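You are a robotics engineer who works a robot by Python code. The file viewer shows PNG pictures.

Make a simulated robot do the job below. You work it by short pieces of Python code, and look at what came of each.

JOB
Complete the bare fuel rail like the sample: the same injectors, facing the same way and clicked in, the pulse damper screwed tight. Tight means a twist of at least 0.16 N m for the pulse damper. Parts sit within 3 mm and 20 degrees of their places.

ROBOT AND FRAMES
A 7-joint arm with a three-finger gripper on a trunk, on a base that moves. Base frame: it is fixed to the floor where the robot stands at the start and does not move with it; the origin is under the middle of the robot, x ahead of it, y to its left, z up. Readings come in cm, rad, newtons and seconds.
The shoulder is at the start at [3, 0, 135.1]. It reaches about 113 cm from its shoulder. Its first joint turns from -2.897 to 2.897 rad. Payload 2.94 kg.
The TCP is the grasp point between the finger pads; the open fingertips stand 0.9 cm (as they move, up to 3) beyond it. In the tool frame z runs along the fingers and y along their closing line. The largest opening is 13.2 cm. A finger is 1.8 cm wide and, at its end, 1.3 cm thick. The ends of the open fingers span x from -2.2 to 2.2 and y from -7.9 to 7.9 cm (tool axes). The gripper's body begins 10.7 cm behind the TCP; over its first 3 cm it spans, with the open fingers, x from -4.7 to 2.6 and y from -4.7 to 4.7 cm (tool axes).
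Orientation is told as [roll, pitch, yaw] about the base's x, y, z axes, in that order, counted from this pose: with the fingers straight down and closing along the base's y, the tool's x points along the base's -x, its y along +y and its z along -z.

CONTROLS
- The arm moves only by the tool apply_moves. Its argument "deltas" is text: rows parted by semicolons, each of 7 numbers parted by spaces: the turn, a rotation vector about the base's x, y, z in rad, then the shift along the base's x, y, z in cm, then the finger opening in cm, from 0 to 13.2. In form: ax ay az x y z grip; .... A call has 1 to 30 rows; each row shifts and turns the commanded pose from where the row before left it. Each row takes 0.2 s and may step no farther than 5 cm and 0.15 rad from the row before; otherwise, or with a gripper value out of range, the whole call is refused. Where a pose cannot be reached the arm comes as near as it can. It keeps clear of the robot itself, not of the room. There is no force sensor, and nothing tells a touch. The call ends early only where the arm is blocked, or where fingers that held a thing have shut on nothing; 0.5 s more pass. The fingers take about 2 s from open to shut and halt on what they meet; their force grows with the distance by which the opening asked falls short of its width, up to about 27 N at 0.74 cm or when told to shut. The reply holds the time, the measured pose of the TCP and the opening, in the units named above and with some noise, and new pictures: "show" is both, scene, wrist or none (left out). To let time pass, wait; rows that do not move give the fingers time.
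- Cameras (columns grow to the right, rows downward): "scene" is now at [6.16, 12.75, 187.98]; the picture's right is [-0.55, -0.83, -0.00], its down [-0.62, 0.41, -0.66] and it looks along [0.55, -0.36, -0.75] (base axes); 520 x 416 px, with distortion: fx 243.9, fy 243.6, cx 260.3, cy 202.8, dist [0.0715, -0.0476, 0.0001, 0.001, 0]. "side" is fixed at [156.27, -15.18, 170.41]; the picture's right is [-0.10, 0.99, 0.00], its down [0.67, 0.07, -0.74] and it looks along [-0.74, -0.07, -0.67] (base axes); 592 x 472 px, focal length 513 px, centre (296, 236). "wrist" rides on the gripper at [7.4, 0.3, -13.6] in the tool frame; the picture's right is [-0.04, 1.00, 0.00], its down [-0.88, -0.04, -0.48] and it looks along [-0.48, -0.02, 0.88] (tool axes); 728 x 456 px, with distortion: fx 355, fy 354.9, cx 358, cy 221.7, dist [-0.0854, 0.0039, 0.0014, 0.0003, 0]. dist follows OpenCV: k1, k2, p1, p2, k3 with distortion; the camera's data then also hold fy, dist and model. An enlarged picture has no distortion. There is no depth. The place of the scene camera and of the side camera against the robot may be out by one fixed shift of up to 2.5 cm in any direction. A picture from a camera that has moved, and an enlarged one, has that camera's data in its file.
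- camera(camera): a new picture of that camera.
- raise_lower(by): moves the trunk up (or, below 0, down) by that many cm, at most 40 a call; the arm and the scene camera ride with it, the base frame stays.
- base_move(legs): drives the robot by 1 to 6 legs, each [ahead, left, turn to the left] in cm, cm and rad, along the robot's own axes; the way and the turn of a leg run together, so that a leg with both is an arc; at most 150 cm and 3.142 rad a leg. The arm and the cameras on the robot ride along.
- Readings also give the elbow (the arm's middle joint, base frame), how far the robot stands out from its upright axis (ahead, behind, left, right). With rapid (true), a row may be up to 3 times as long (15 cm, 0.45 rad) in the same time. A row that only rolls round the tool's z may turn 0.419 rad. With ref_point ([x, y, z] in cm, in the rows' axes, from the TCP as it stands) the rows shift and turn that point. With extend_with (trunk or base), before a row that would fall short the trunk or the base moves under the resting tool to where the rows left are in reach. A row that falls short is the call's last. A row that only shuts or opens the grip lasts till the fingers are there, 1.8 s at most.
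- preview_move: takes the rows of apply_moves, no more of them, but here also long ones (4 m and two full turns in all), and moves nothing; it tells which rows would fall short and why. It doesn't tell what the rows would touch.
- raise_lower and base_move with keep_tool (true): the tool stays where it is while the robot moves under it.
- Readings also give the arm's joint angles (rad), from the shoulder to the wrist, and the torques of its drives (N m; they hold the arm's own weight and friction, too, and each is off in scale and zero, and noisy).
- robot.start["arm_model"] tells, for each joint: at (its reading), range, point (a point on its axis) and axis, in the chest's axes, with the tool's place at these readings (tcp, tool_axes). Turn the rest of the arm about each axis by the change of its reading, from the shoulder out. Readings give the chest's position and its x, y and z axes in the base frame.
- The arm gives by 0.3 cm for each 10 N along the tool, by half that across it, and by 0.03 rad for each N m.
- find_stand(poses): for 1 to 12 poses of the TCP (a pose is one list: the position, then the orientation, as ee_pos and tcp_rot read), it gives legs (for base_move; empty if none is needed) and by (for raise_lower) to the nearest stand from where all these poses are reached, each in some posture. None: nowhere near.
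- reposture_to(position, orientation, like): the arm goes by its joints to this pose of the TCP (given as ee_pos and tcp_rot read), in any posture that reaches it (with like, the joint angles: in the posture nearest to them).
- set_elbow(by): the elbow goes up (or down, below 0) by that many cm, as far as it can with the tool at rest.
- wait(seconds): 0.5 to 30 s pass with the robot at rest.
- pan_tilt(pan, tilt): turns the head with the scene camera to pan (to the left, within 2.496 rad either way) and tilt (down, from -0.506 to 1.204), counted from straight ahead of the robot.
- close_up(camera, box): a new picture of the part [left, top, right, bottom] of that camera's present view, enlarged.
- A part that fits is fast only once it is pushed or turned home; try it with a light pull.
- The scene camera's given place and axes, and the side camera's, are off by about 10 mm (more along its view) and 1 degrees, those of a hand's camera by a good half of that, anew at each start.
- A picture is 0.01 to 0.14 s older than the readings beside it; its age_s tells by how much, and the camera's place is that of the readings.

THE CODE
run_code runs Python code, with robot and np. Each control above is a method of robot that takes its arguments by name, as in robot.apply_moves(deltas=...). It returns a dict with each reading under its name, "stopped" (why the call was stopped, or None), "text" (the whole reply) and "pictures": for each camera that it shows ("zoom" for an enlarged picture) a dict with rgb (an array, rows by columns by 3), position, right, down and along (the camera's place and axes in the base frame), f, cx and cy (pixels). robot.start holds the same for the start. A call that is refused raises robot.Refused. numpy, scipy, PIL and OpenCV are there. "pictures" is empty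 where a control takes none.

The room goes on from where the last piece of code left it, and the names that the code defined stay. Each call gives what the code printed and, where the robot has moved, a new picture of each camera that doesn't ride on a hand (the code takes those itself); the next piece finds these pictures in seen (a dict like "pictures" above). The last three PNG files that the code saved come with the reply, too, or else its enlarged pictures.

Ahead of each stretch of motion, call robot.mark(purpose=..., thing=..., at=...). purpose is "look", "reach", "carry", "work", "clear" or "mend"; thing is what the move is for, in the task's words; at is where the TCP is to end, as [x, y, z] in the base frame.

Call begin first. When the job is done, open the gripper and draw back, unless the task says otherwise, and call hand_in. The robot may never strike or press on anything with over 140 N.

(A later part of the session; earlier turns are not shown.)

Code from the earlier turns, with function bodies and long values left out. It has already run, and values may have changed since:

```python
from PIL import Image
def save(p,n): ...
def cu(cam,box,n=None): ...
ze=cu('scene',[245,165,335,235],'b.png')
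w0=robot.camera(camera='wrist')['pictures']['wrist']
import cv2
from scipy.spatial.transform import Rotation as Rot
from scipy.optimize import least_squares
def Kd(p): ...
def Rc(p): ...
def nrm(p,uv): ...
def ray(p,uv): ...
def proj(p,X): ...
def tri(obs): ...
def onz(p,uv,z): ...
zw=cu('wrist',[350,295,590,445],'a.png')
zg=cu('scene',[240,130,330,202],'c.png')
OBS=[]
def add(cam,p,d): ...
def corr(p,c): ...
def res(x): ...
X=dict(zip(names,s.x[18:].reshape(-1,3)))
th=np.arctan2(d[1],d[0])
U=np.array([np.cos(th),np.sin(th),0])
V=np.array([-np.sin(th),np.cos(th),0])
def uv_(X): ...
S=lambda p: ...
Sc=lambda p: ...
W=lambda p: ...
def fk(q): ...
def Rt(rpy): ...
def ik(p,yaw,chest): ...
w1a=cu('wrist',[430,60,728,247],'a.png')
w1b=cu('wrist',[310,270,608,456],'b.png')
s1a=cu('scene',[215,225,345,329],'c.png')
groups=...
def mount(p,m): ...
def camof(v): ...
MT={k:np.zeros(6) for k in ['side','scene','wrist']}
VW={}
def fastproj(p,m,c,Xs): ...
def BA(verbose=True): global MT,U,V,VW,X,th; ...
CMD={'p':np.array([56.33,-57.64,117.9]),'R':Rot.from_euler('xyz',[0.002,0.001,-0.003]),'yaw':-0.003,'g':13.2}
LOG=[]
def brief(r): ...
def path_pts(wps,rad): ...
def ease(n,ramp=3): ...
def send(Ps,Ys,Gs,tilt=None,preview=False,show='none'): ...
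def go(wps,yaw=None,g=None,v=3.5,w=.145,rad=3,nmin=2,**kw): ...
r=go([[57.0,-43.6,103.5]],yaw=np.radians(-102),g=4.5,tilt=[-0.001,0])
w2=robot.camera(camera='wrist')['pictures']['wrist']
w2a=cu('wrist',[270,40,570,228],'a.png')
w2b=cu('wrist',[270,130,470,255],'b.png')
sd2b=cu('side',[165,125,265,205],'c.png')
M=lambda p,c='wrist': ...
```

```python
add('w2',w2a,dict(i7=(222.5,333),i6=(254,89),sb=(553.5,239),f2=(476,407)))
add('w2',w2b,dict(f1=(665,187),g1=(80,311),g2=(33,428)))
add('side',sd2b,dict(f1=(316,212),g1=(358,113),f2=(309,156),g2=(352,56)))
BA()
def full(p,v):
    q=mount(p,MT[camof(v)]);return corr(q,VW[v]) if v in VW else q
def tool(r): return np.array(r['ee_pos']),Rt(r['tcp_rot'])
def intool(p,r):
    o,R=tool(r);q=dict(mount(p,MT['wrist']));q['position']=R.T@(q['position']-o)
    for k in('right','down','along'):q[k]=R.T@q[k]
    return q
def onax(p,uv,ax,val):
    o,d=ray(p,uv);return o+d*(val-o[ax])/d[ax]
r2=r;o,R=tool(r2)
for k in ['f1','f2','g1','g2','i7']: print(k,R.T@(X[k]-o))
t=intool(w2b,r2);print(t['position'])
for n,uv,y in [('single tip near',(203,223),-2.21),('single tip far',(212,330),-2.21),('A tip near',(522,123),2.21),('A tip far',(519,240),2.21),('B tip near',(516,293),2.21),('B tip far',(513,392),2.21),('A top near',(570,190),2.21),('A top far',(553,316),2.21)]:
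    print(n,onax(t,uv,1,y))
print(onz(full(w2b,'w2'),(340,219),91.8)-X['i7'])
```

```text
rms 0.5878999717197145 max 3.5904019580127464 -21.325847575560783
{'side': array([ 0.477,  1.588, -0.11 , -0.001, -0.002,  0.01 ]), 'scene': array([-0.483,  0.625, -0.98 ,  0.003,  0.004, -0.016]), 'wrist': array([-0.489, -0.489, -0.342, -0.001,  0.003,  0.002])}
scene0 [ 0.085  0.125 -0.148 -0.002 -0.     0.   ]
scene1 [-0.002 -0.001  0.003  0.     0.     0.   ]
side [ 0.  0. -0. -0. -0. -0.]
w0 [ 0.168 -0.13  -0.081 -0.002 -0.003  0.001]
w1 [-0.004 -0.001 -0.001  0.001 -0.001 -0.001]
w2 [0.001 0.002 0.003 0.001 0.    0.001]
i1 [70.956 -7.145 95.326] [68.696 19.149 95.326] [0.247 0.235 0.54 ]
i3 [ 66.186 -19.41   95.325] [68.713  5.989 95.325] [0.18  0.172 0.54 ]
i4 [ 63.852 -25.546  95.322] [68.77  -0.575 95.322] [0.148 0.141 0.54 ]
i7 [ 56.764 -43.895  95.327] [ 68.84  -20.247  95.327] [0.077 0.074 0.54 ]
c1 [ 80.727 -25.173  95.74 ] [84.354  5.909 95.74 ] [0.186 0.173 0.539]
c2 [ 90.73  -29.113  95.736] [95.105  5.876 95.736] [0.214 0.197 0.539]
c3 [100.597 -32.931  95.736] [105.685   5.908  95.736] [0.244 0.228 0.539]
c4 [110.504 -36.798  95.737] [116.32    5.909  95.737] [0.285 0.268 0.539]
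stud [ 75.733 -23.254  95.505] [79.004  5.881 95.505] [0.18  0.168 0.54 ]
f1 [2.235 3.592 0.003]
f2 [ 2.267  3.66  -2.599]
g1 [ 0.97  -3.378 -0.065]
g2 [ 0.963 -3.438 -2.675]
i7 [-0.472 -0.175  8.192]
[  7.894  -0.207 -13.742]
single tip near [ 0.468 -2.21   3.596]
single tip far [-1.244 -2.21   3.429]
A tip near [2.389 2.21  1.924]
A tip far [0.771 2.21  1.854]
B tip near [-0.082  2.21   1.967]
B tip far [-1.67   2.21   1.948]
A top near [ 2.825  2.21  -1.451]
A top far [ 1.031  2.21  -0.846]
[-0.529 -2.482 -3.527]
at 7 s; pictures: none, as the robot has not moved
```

```python
o,R=tool(r2)
tgt=o+R@np.array([-0.47,-0.285,0]);tgt[2]=93.15
tgt[:2]-=[0.02,0.08]
robot.mark(purpose='reach',thing='green injector',at=list(tgt))
r=r3=go([[tgt[0],tgt[1],99.5],tgt],g=3.4,v=2.5)
w3=robot.camera(camera='wrist')['pictures']['wrist'];save(w3,'a.png')
w3b=cu('wrist',[250,150,490,300],'b.png')
sd3=cu('side',[165,145,265,225],'c.png')
for k in ['i7','i6','sb']: print(k,proj(M(w3b),X[k]),proj(M(w3),X[k]))
```

```text
{'time_s': 9.2, 'ee_pos': [56.71, -43.9, 93.35], 'tcp_rot': [-0.003, 0.003, -1.781], 'width': 3.36, 'joint angles': [1.012, 0.321, 0.869, 1.827, 0.014, 0.124, 0.752], 'joint torques': [2.02, -23.93, -15.8, -6.06, 0.25, -0.12, 0.15], 'stopped': None}
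cmd [ 56.643 -43.96   93.15 ] -1.7802 err [0.067 0.06  0.2  ]
i7 [[373.66  322.355]] [[373.669 257.105]]
i6 [[ 459.649 -208.122]] [[401.874  81.313]]
sb [[1165.43   146.289]] [[625.056 199.536]]
at 9 s; pictures: scene, side, a.png, b.png, c.png
```

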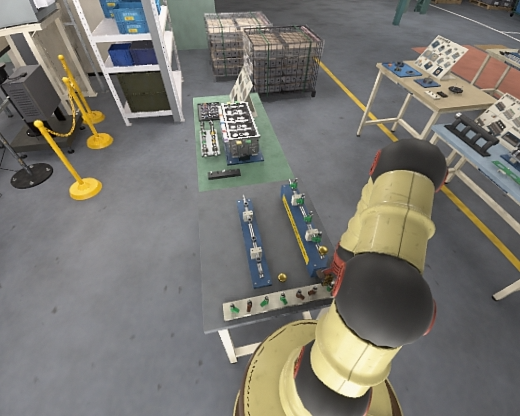

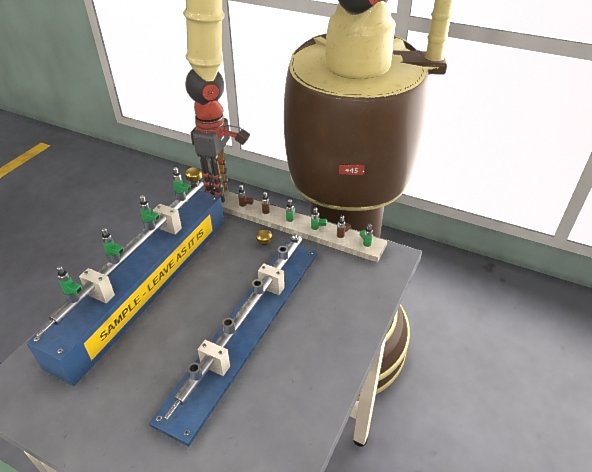

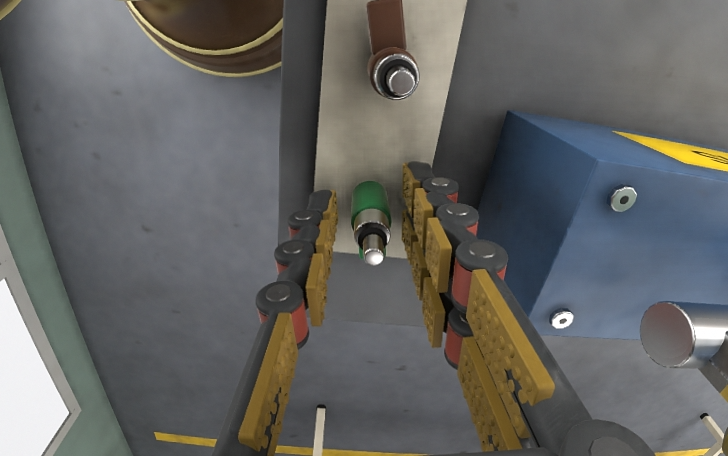

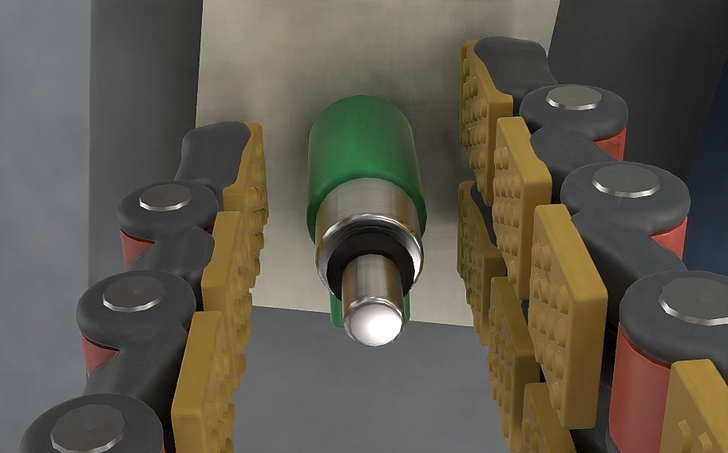

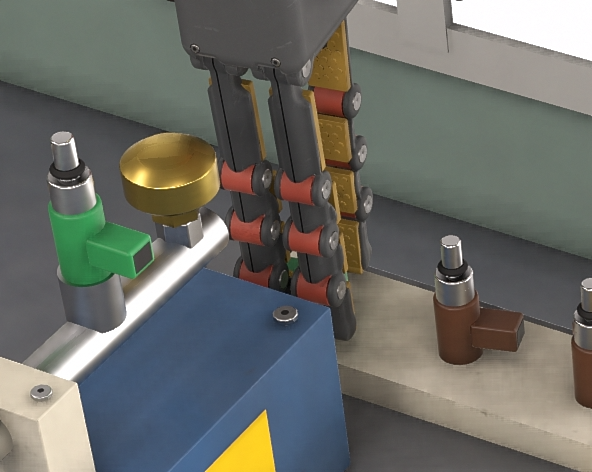

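```python
add('w3',w3b,dict(i7=(374.5,322)));add('w3',w3,dict(i6=(401.5,81.3),sb=(624,199.5),sb2=(562,320)))
def grip(g,n=1):
    return send([CMD['p']]*(n+1),[CMD['yaw']]*(n+1),[g]*(n+1))
r=r4=grip(0.85)
w4b=cu('wrist',[250,150,490,300],'b.png')
sd4=cu('side',[165,145,265,225],'c.png')
```

```text
{'time_s': 10.1, 'ee_pos': [56.53, -43.88, 93.39], 'tcp_rot': [-0.005, 0.002, -1.78], 'width': 1.81, 'joint angles': [1.011, 0.323, 0.869, 1.827, 0.01, 0.124, 0.756], 'joint torques': [0.64, -23.45, -16.63, -6.23, 0.13, 0.12, 0.29], 'stopped': None}
cmd [ 56.643 -43.96   93.15 ] -1.7802 err [-0.113  0.08   0.24 ]
at 10 s; pictures: scene, side, b.png, c.png
```

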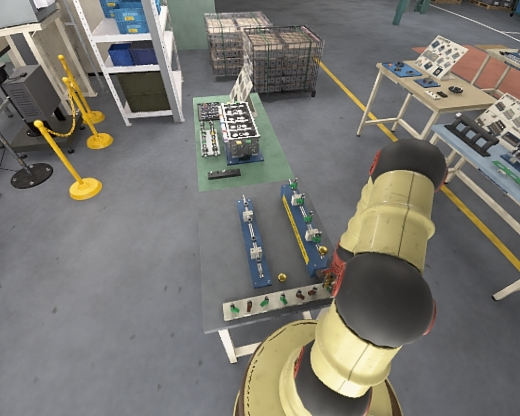

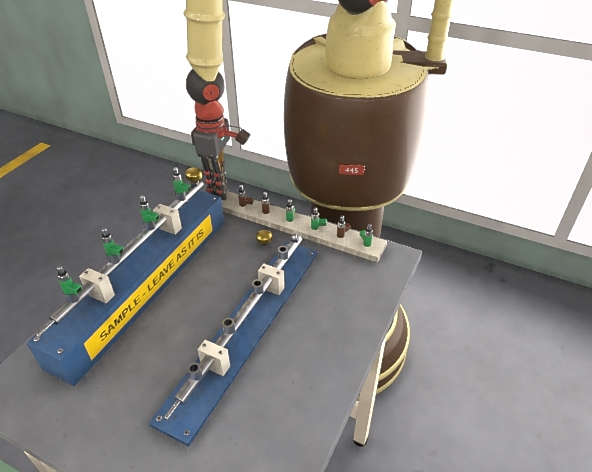

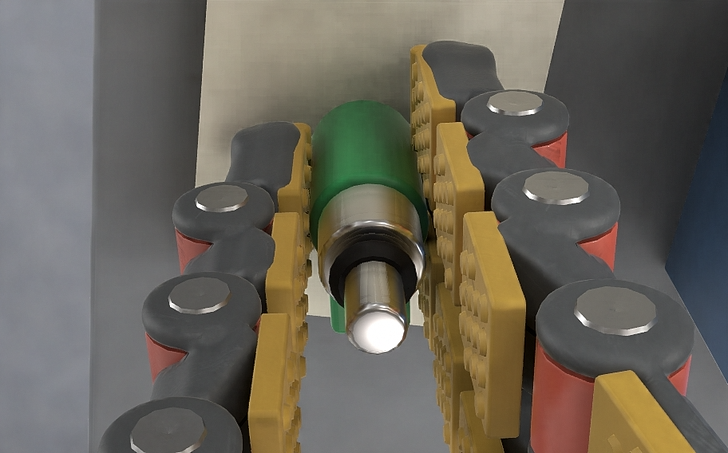

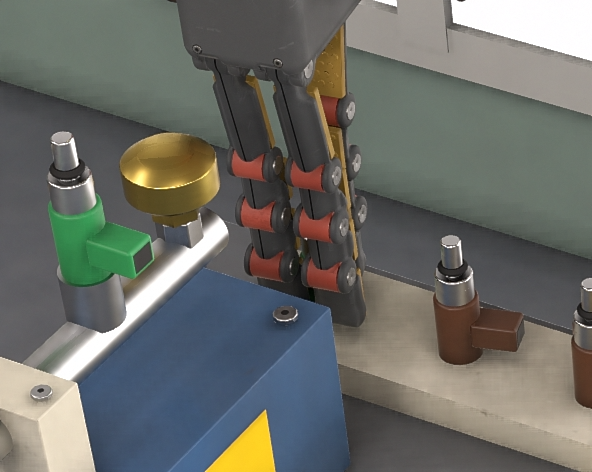

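```python
BA(False)
def go4(wps,g=None,v=3.8,w=.145,rad=3,nmin=2,gfrom=0,**kw):
    k=v/w;g=CMD['g'] if g is None else g
    Wp=[np.r_[CMD['p'],CMD['yaw']*k]]+[np.r_[a[:3],a[3]*k] for a in map(np.array,wps)]
    Q=path_pts(Wp,rad);D=np.diff(Q,axis=0);L=np.r_[0,np.cumsum(np.maximum(np.linalg.norm(D[:,:3],axis=1),abs(D[:,3])))]
    n=nmin
    while np.diff(ease(n)).max()*L[-1]>v: n+=1
    e=ease(n);Ps=np.array([np.interp(e*L[-1],L,Q[:,i]) for i in range(4)]).T
    Gs=[g if s>=gfrom else CMD['g'] for s in e*L[-1]]
    return send(Ps[:,:3],Ps[:,3]/k,Gs,**kw)
def UV(u,v,z): return U*u+V*v+np.array([0,0,z])
YA=th+np.pi/2
p=CMD['p'];y=CMD['yaw']
wp=[[p[0],p[1],101.5,y],[*UV(77,-6,105.5),y+.62],[*UV(97,3,105.5),y+1.85],[*X['c4'][:2],103.8,YA]]
print(X['c4'],X['i7'],MT['wrist'])
rows=go4(wp,preview=True)
if len(rows)<=30:
    robot.mark(purpose='carry',thing='green injector',at=[*X['c4'][:2],99.6])
    r=r5=go4(wp)
    w5=robot.camera(camera='wrist')['pictures']['wrist'];save(w5,'a.png')
    w5b=cu('wrist',[250,130,490,280],'b.png')
    sd5=cu('side',[140,305,240,385],'c.png')
```

```text
[110.623 -36.776  95.637] [ 56.753 -43.895  95.229] [-0.522 -0.542 -0.336 -0.002  0.004  0.002]
26 every row is in reach
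{'time_s': 15.7, 'ee_pos': [110.69, -36.82, 103.87], 'tcp_rot': [0.005, 0.003, 1.199], 'width': 1.81, 'joint angles': [0.33, 0.981, 0.29, 0.869, 0.0, 0.998, -1.534], 'joint torques': [0.11, -41.14, -25.44, -15.65, 0.09, -0.02, 0.25], 'stopped': None}
cmd [110.623 -36.776 103.8  ] 1.1986 err [ 0.067 -0.044  0.07 ]
at 16 s; pictures: scene, side, a.png, b.png, c.png
```

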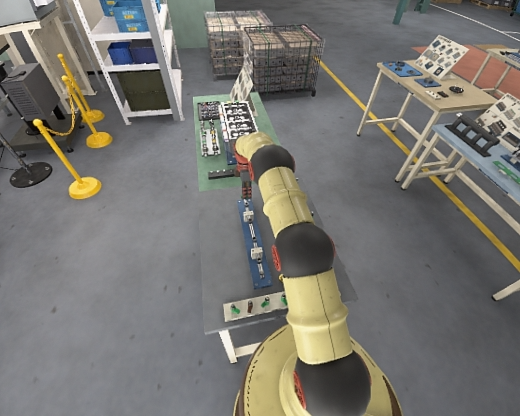

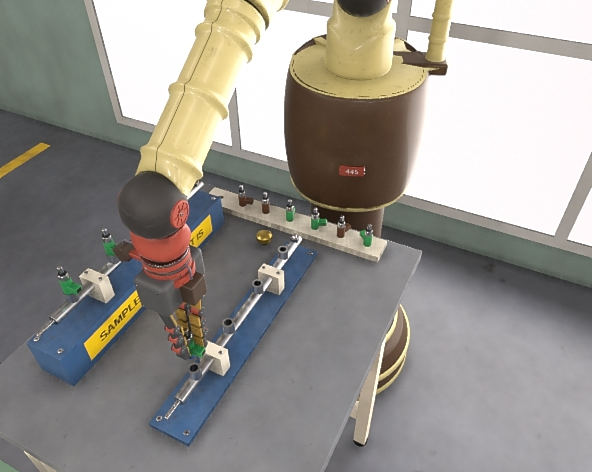

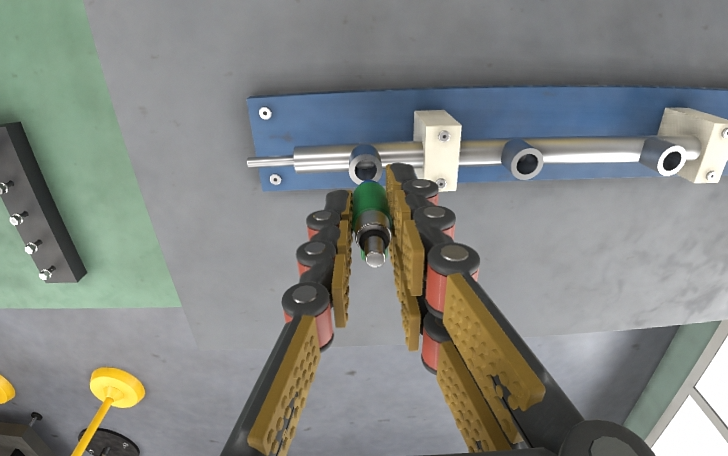

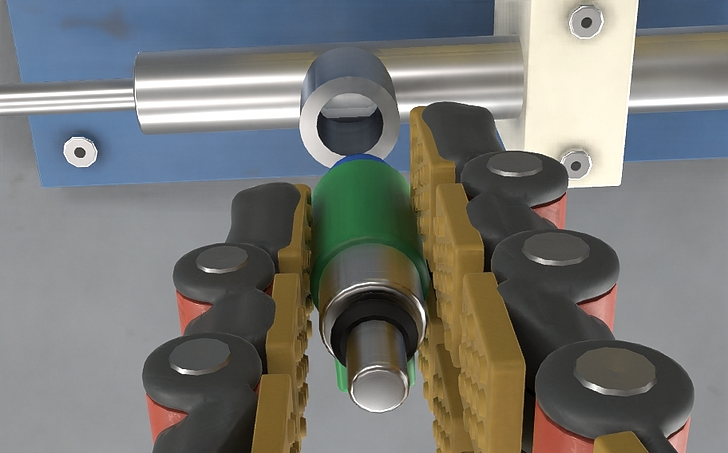

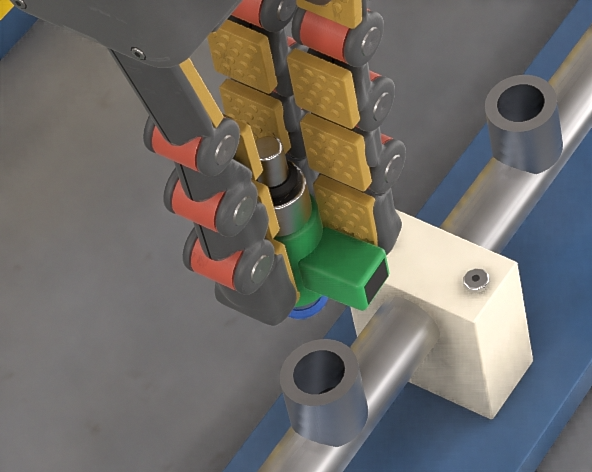

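```python
w5c=cu('wrist',[305,138,430,216],'a.png')
w5d=cu('wrist',[490,90,728,239],'b.png')
w5e=cu('wrist',[240,80,478,229],'c.png')
```

```text
at 16 s; pictures: a.png, b.png, c.png
```

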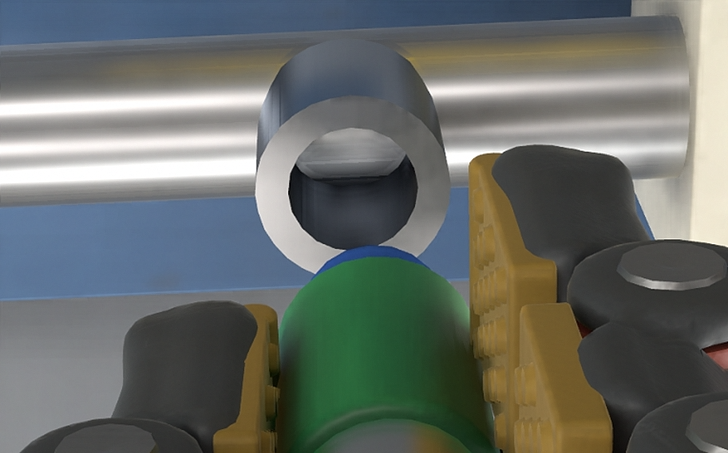

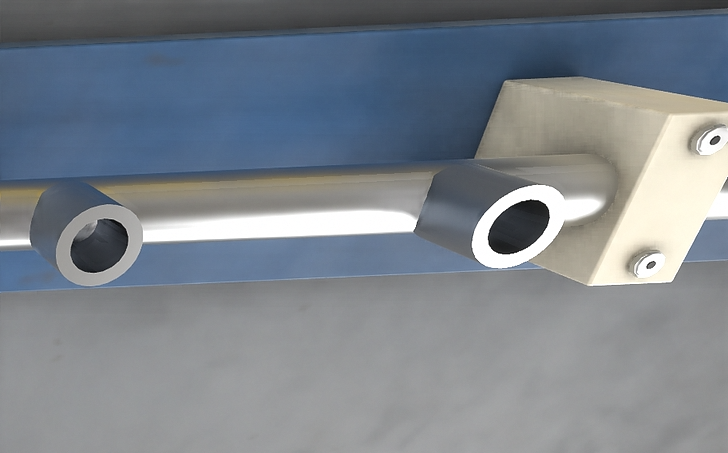

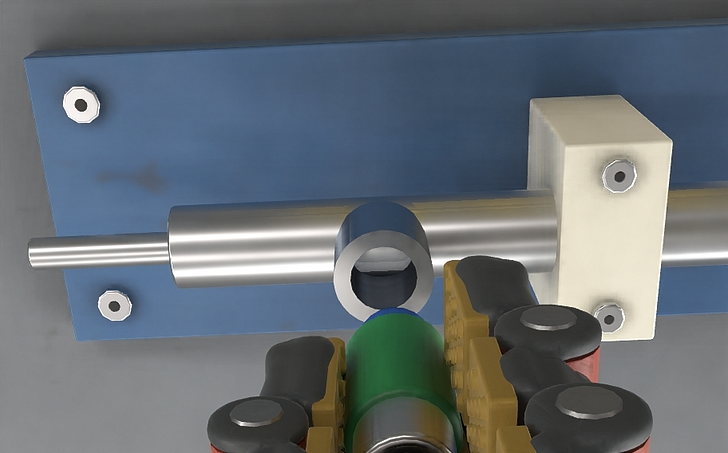

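```python
add('w5',w5c,dict(c4=(353,188.5)))
add('w5',w5d,dict(c3=(99.5,245.5),c2=(518,226.5),k1b=(715.5,140.5),k1a=(651,264.5)))
add('w5',w5e,dict(b4=(80.5,105.5),b3=(114,306.5),k2b=(619.5,177),k2a=(609.5,320)))
add('side',sd5,dict(c4=(320,372),c3=(521,102.5),t5=(267,149)))
add('w5',w5b,dict(t5=(378.5,389)))
BA()
o,R=tool(r5)
for k in ['t5','c4']: print(k,R.T@(X[k]-o))
def circ(c,r,ax=(0,0,1),n=72):
    ax=np.array(ax,float);ax/=np.linalg.norm(ax);a=np.cross(ax,[0,1,0]);a/=np.linalg.norm(a);b=np.cross(ax,a);t=np.linspace(0,2*np.pi,n)
    return np.array(c)+r*(np.outer(np.cos(t),a)+np.outer(np.sin(t),b))
def overlay(p,curves,n,s=2):
    im=cv2.resize(p['rgb'],None,fx=s,fy=s,interpolation=cv2.INTER_CUBIC)
    for c in curves:
        for q in proj(p,c): cv2.circle(im,(int(round(q[0]*s)),int(round(q[1]*s))),1,(255,0,0),-1)
    Image.fromarray(im).save(n)
T=X['t5'];zt=R[:,2]
cs=[circ(T,.4,zt),circ(T+zt*1.8,.75,zt),circ(T+zt*2.9,.9,zt),circ(T+zt*5.75,.9,zt),circ(T+zt*6.7,.68,zt),circ(X['c4'],.65),circ(X['c4'],1.0)]
overlay(full(w5b,'w5'),cs,'a.png');overlay(full(sd5,'side'),cs,'b.png')
```

```text
rms 0.5967283883738627 max 3.9273227131182664 -21.20433500769602
{'side': array([ 0.497,  1.469, -0.097, -0.002, -0.002,  0.009]), 'scene': array([-0.39 ,  0.684, -0.998,  0.003,  0.003, -0.017]), 'wrist': array([-0.531, -0.486, -0.344, -0.002,  0.004,  0.001])}
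scene0 [ 0.071  0.108 -0.155 -0.002 -0.    -0.   ]
scene1 [-0.002 -0.001  0.003  0.     0.     0.   ]
side [ 0.  0. -0. -0. -0. -0.]
w0 [ 0.15  -0.156 -0.106 -0.002 -0.003  0.001]
w1 [-0.011  0.002 -0.005  0.001 -0.    -0.001]
w2 [ 0.001 -0.006  0.003  0.001  0.     0.001]
w3 [ 0.002  0.004  0.023 -0.001 -0.001 -0.   ]
w5 [ 0.006  0.002 -0.019 -0.    -0.    -0.   ]
i1 [70.883 -7.145 95.326] [68.668 18.977 95.326] [0.079 0.075 0.502]
i3 [ 66.133 -19.416  95.325] [68.678  5.819 95.325] [0.055 0.059 0.502]
i4 [ 63.807 -25.554  95.322] [68.73  -0.745 95.322] [0.048 0.053 0.502]
i7 [ 56.75  -43.916  95.328] [ 68.792 -20.416  95.328] [0.045 0.048 0.502]
c1 [ 80.674 -25.168  95.734] [84.315  5.715 95.734] [0.053 0.049 0.502]
c2 [ 90.669 -29.085  95.73 ] [95.05   5.678 95.73 ] [0.052 0.053 0.502]
c3 [100.558 -32.891  95.729] [105.646   5.707  95.729] [0.054 0.059 0.502]
c4 [110.494 -36.737  95.727] [116.301   5.715  95.727] [0.066 0.072 0.502]
stud [ 75.683 -23.252  95.509] [78.969  5.697 95.509] [0.055 0.053 0.502]
t5 [-0.029  0.318 -1.948]
c4 [-0.03   0.172  8.144]
at 16 s; pictures: a.png, b.png
```

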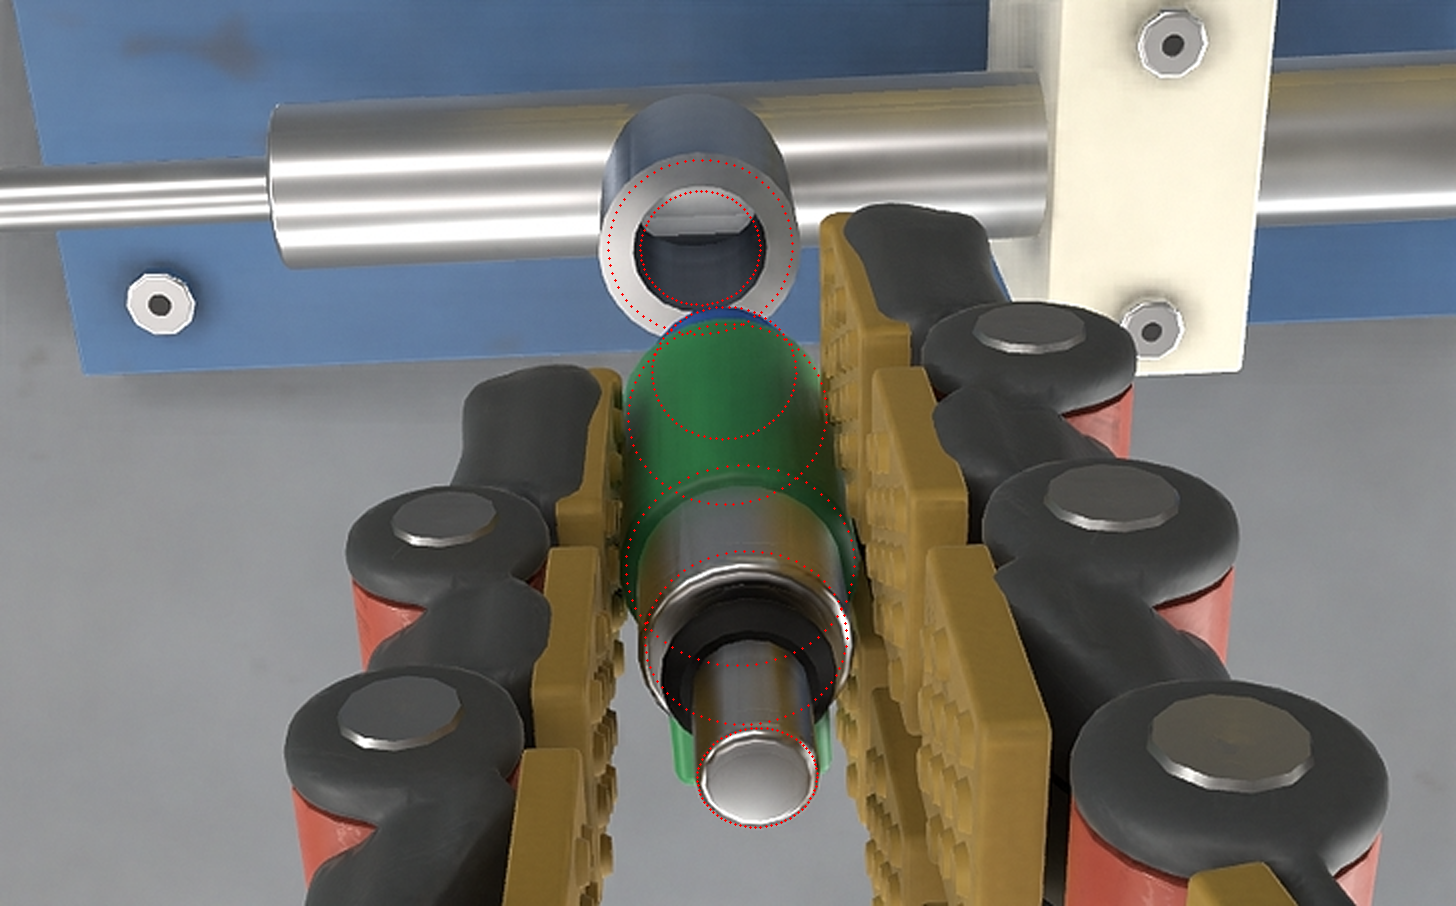

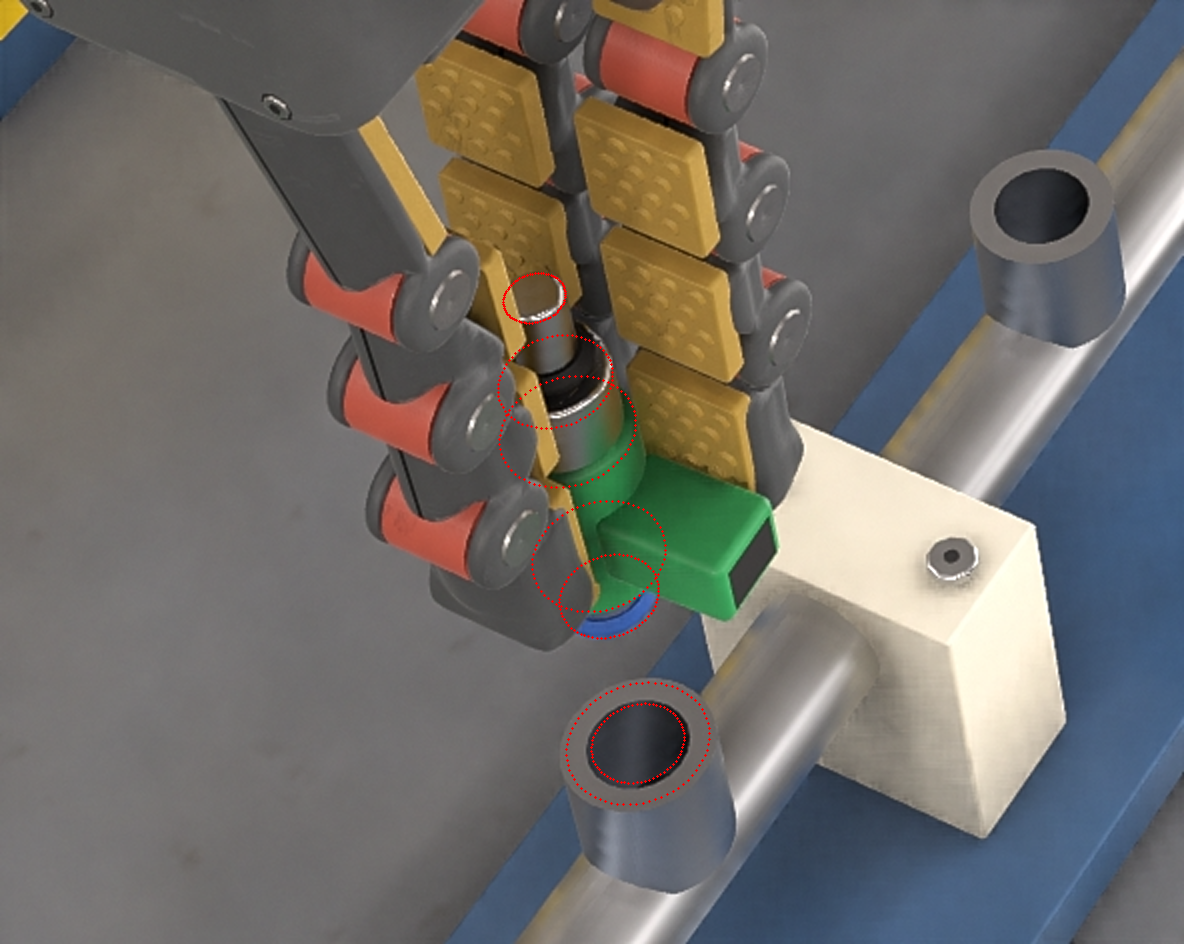

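```python
o,R=tool(r5)
B=o+R@np.array([-0.03,0.29,5.2]);d=X['c4']-B;print(d)
p=CMD['p']+[d[0],d[1],0]
r=r6=go([[p[0],p[1],102.3],[p[0],p[1],100.9]],v=1.2)
w6b=cu('wrist',[250,130,490,280]);sd6=cu('side',[140,305,240,385])
def injc(r,t):
    o,R=tool(r);T=o+R@np.array(t);zt=R[:,2]
    return [circ(T,.4,zt),circ(T+zt*5.75,.9,zt)]
t5=[-0.029,0.318,-1.948]
cs=injc(r6,t5)+[circ(X['c4'],1.08),circ(X['c4']-[0,0,1.8],1.08)]
overlay(M(w6b),cs,'a.png');overlay(full(sd6,'side'),cs,'b.png')
```

```text
[ 0.093 -0.045 -2.945]
{'time_s': 16.8, 'ee_pos': [110.78, -36.74, 100.89], 'tcp_rot': [0.005, 0.003, 1.199], 'width': 1.81, 'joint angles': [0.33, 1.028, 0.293, 0.845, 0.0, 0.972, -1.532], 'joint torques': [1.19, -41.5, -25.45, -15.66, 0.16, 0.04, 0.07], 'stopped': None}
cmd [110.716 -36.821 100.9  ] 1.1986 err [ 0.064  0.081 -0.01 ]
at 17 s; pictures: scene, side, a.png, b.png
```

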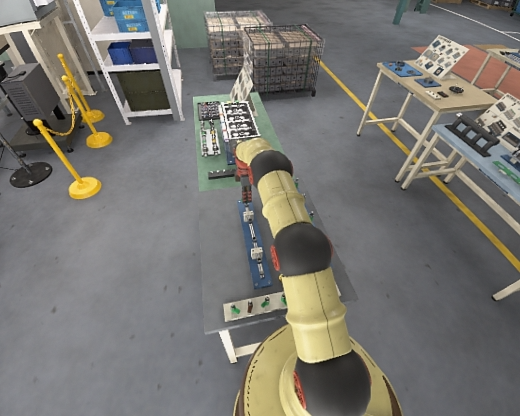

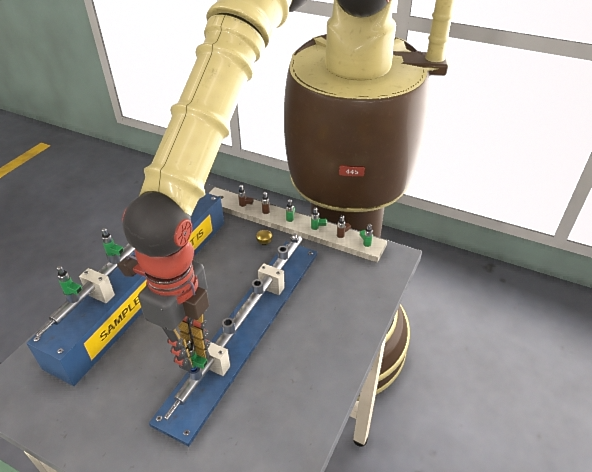

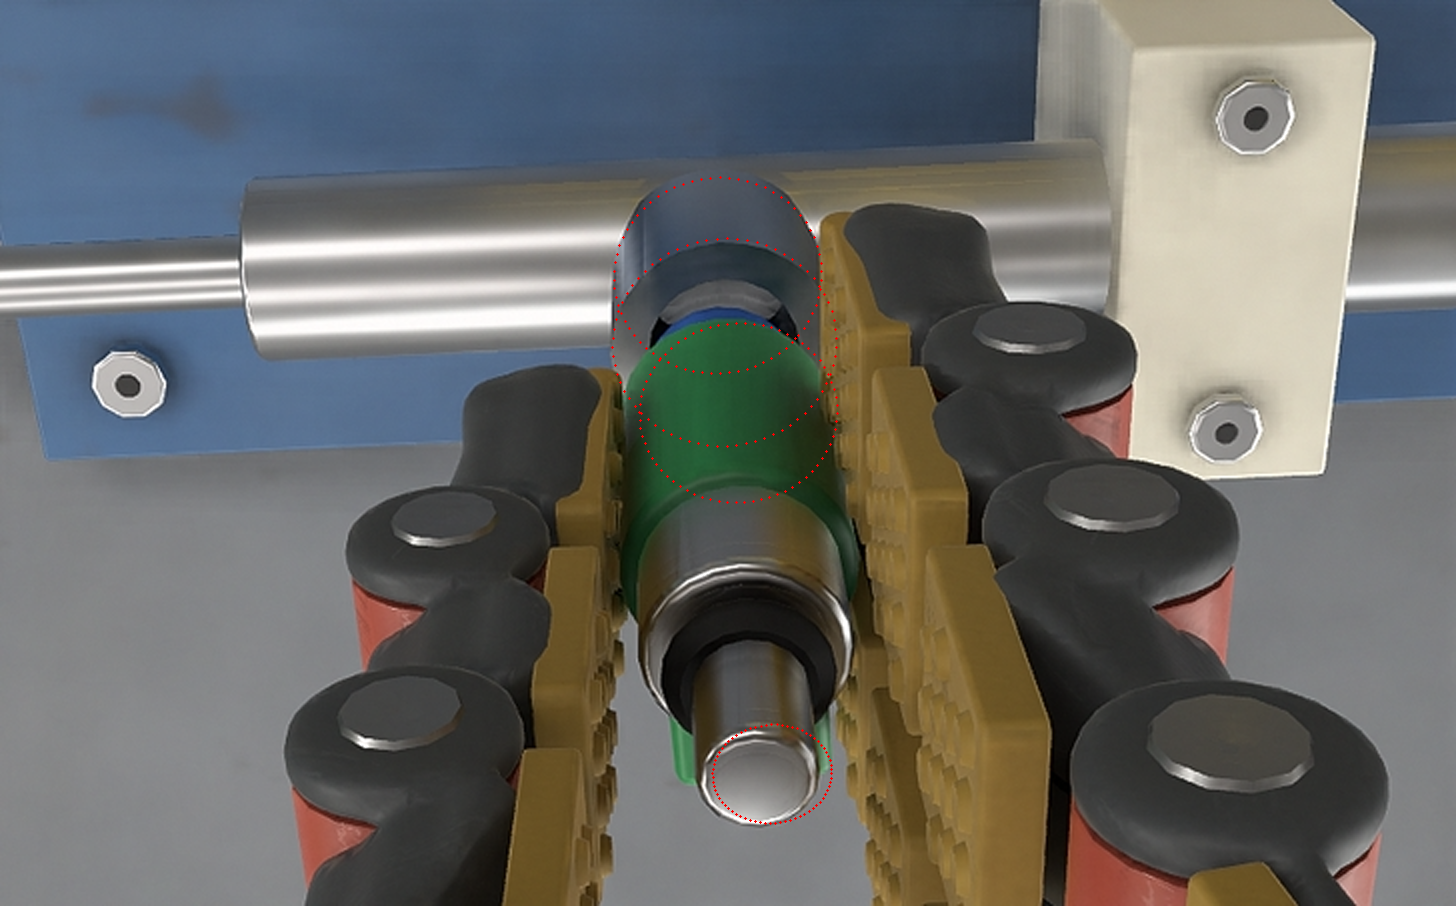

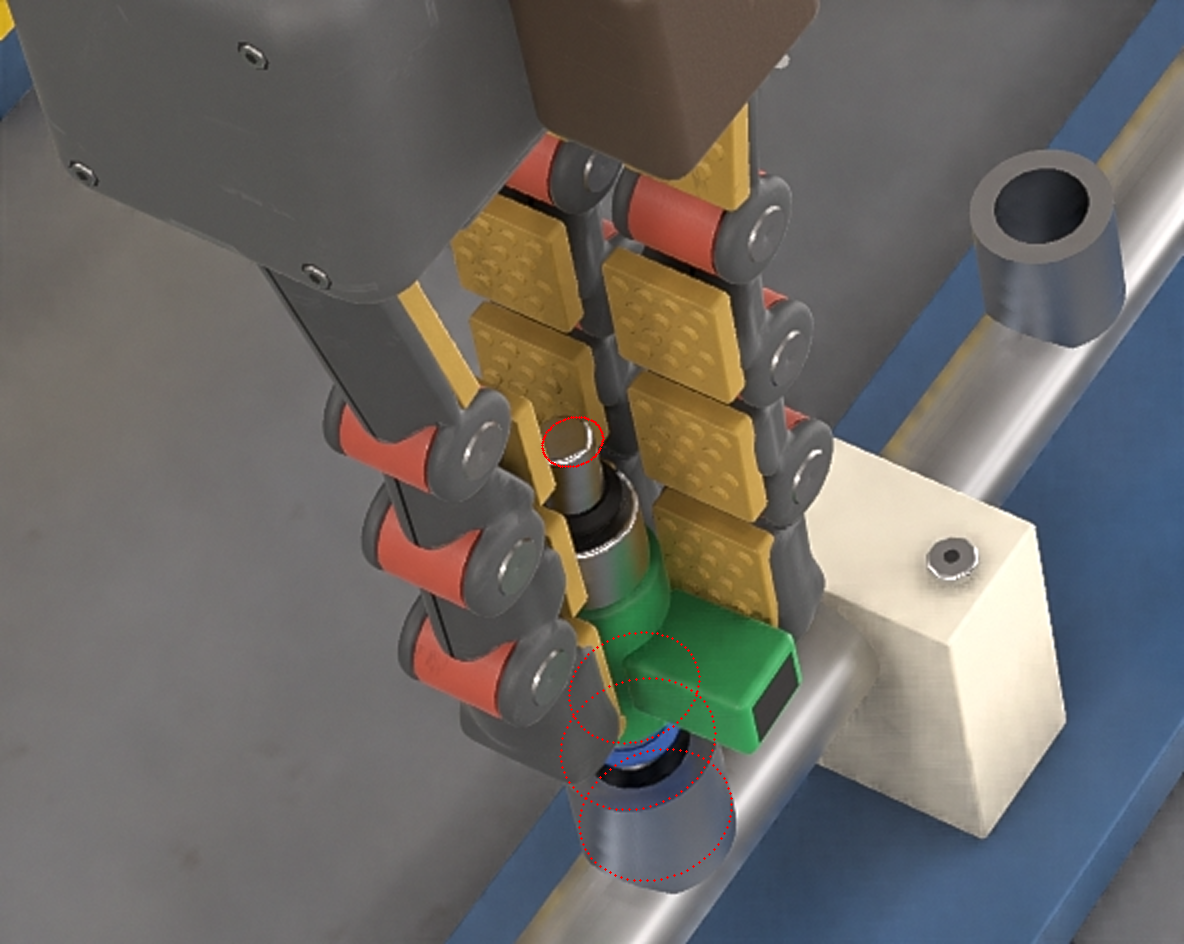

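```python
prs=[(w0,robot.start),(w2,r2),(w3,r3),(w4b,r4),(w5,r5),(w6b,r6)]
ms=[];Rs=[]
for p_,r_ in prs:
    o,R=tool(r_);ms.append(R.T@(p_['position']-o));Rs.append(R.T@Rc(p_))
print(np.array(ms));CM=np.mean(ms,0);CR=Rot.from_matrix(Rs).mean().as_matrix()
def ptool(p):
    R=Rc(p)@CR.T;return p['position']-R@CM,R
def wrench(r,r0):
    q=np.array(r['joint angles']);t,_,pts,ax=fk(q)
    J=np.vstack([np.cross(ax,t-pts).T/100,ax.T]);dt=np.array(r['joint torques'])-np.array(r0['joint torques'])
    w=np.array([1,1,1,1,6,6,8.]);return -np.linalg.lstsq(J.T*w[:,None],dt*w,rcond=None)[0]
o,R=ptool(w5);t5=R.T@(X['t5']-o);print(t5)
robot.mark(purpose='work',thing='green injector',at=[*CMD['p'][:2],99.5])
p=CMD['p']
r=r7=go([[p[0],p[1],98.8]],v=.5)
w7b=cu('wrist',[250,130,490,280],'a.png');sd7=cu('side',[140,305,240,385],'b.png')
print(ptool(w7b)[0],wrench(r7,r6))
```

```text
[[  7.377   0.201 -13.585]
 [  7.28    0.256 -13.673]
 [  7.265   0.177 -13.459]
 [  7.382   0.437 -13.368]
 [  7.436   0.426 -13.556]
 [  7.482   0.322 -13.626]]
[-0.07   0.193 -1.921]
{'time_s': 18.4, 'ee_pos': [110.7, -36.73, 99.47], 'tcp_rot': [0.004, 0.001, 1.199], 'width': 1.81, 'joint angles': [0.33, 1.061, 0.291, 0.824, 0.0, 0.965, -1.532], 'joint torques': [-0.29, -35.04, -21.13, -12.98, 0.24, -1.16, 0.32], 'stopped': None}
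cmd [110.716 -36.821  98.8  ] 1.1986 err [-0.016  0.091  0.67 ]
[110.731 -36.84   99.511] [ 0.205 -2.381  9.512  1.104  1.172  0.25 ]
at 18 s; pictures: scene, side, a.png, b.png
```

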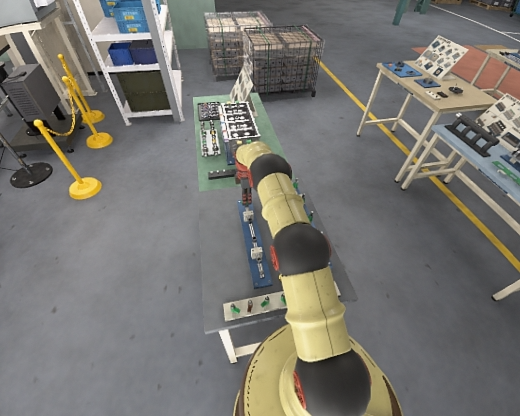

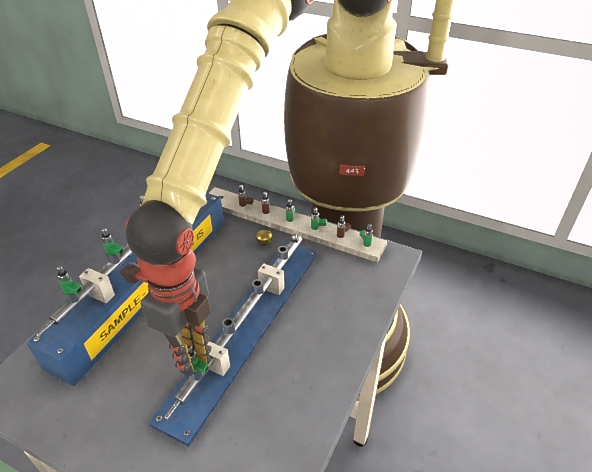

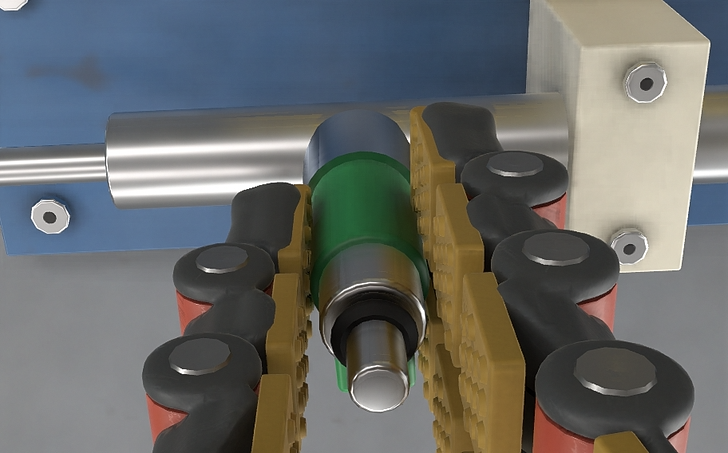

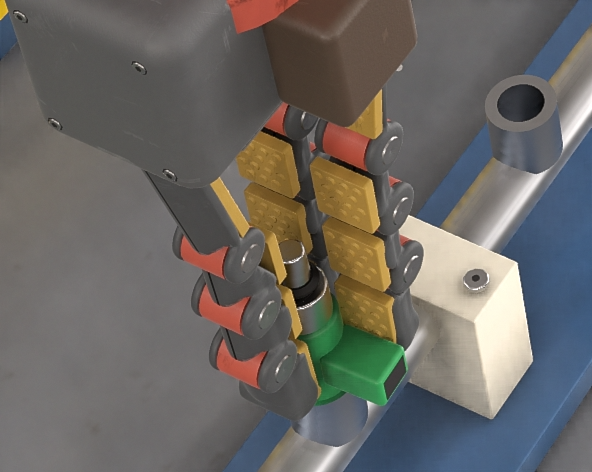

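```python
T,e=tri([(M(w7b),(378.5,389)),(full(sd7,'side'),(291,250))]);print(T-X['c4'],e)
print('sample',X['s3'][2]-(X['sb'][2]-X['b1'][2])-X['c3'][2], X['s3']-X['c3'], X['sb']-X['b1'])
p=CMD['p']
r=r8=go([[p[0],p[1],98.0]],v=.4)
w8b=cu('wrist',[250,130,490,280],'a.png');sd8=cu('side',[140,305,240,385],'b.png')
print(ptool(w8b)[0],wrench(r8,r6))
```

```text
[0.039 0.043 5.777] [0.044 0.044]
sample 5.791159043686193 [ -8.972 -23.198  12.763] [ -8.988 -23.226   6.972]
{'time_s': 19.1, 'ee_pos': [110.7, -36.72, 99.46], 'tcp_rot': [0.005, 0.003, 1.199], 'width': 1.81, 'joint angles': [0.33, 1.079, 0.283, 0.806, -0.002, 0.977, -1.531], 'joint torques': [-0.4, -27.48, -15.16, -10.53, 0.4, -2.13, 0.36], 'stopped': None}
cmd [110.716 -36.821  98.   ] 1.1986 err [-0.016  0.101  1.46 ]
[110.731 -36.834  99.512] [-0.926 -2.161 20.656  1.207  1.829  0.283]
at 19 s; pictures: scene, side, a.png, b.png
```

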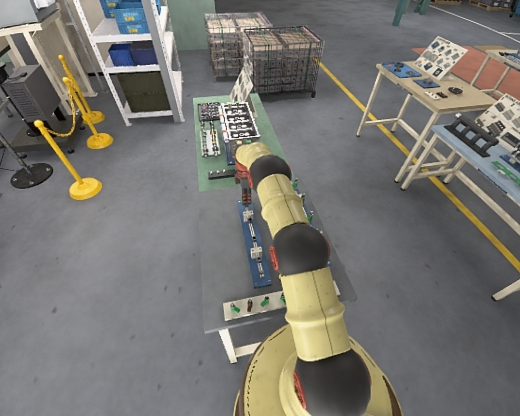

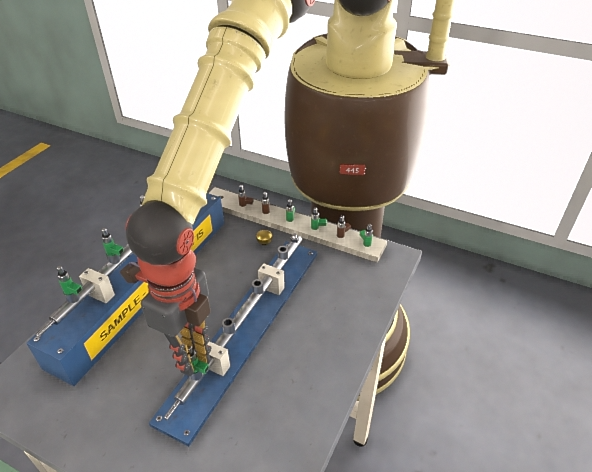

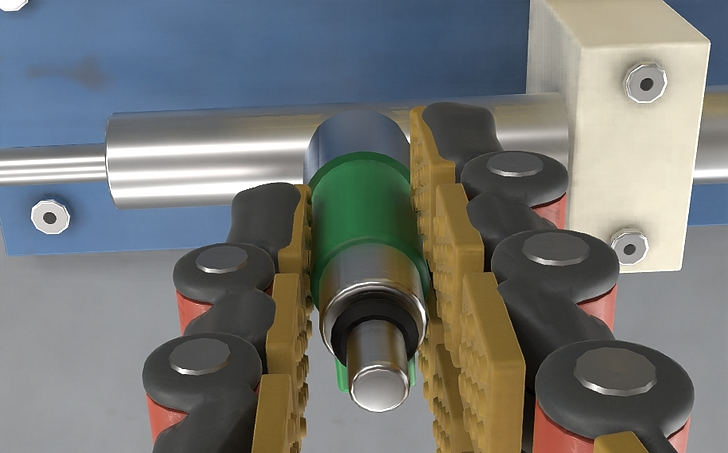

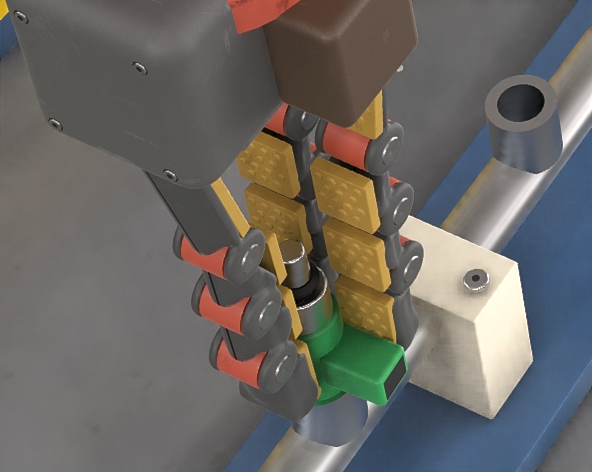

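```python
p=CMD['p']
r=r9=go([[p[0],p[1],99.9]],v=.8)
w9b=cu('wrist',[250,130,490,280],'a.png')
print(ptool(w9b)[0],wrench(r9,r6))
```

```text
{'time_s': 20.1, 'ee_pos': [110.71, -36.72, 99.46], 'tcp_rot': [0.007, 0.003, 1.199], 'width': 1.81, 'joint angles': [0.33, 1.049, 0.297, 0.836, -0.002, 0.96, -1.529], 'joint torques': [-1.51, -45.44, -29.28, -18.41, 0.52, 0.05, 0.26], 'stopped': None}
cmd [110.716 -36.821  99.9  ] 1.1986 err [-0.006  0.101 -0.44 ]
[110.764 -36.823  99.565] [-6.791 -1.583 -4.468  0.126 -1.732  0.197]
at 20 s; pictures: scene, side, a.png
```

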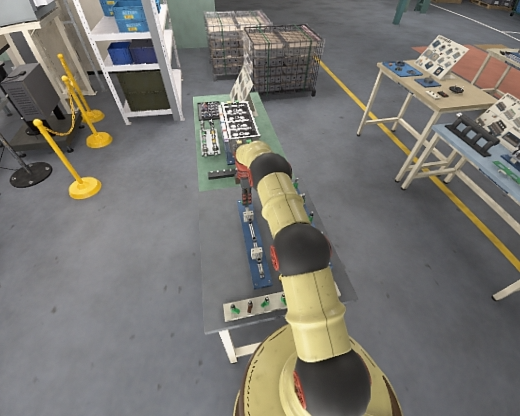

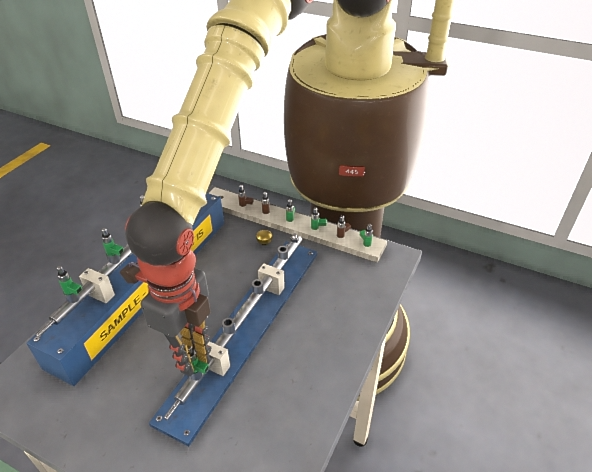

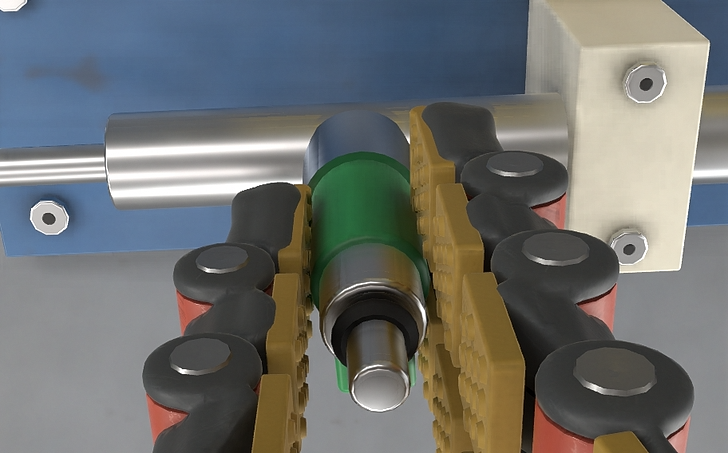

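```python
GC=np.array([-0.05,0.19,0])
def tcp_for(P,yaw,z,off=GC):
    q=np.array(P)-Rt([0,0,yaw])@off;return np.array([q[0],q[1],z])
p=CMD['p'];y=CMD['yaw']
robot.mark(purpose='clear',thing='green injector',at=[p[0],p[1],106.5])
grip(3.6)
y3=np.radians(100);q=tcp_for(X['i3'],y3,100.5)
robot.mark(purpose='reach',thing='second green injector',at=[q[0],q[1],93.3])
r=r10=go4([[p[0],p[1],108,y],[*(q+U*7)[:2],105,y3],[*q,y3]],v=4.2,rad=3)
w10=robot.camera(camera='wrist')['pictures']['wrist'];save(w10,'a.png')
w10b=cu('wrist',[250,110,490,260],'b.png');sd10=cu('side',[140,305,240,385],'c.png')
print(ptool(w10)[0],proj(M(w10b),X['i3']))
```

```text
{'time_s': 21.4, 'ee_pos': [110.76, -36.7, 99.97], 'tcp_rot': [-0.001, 0.002, 1.199], 'width': 3.56, 'joint angles': [0.328, 1.035, 0.3, 0.845, -0.003, 0.953, -1.527], 'joint torques': [0.81, -41.43, -24.74, -14.4, 0.14, 0.04, 0.23], 'stopped': None}
cmd [110.716 -36.821  99.9  ] 1.1986 err [0.044 0.121 0.07 ]
{'time_s': 25.6, 'ee_pos': [66.41, -19.35, 100.48], 'tcp_rot': [0.005, 0.001, 1.741], 'width': 3.56, 'joint angles': [0.267, 0.044, 0.874, 2.08, -0.014, 0.145, -1.995], 'joint torques': [0.88, -18.09, -15.5, -6.21, 0.16, 0.01, 0.12], 'stopped': None}
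cmd [ 66.329 -19.432 100.5  ] 1.7453 err [ 0.081  0.082 -0.02 ]
[ 66.359 -19.499 100.696] [[359.308 238.387]]
at 26 s; pictures: scene, side, a.png, b.png, c.png
```

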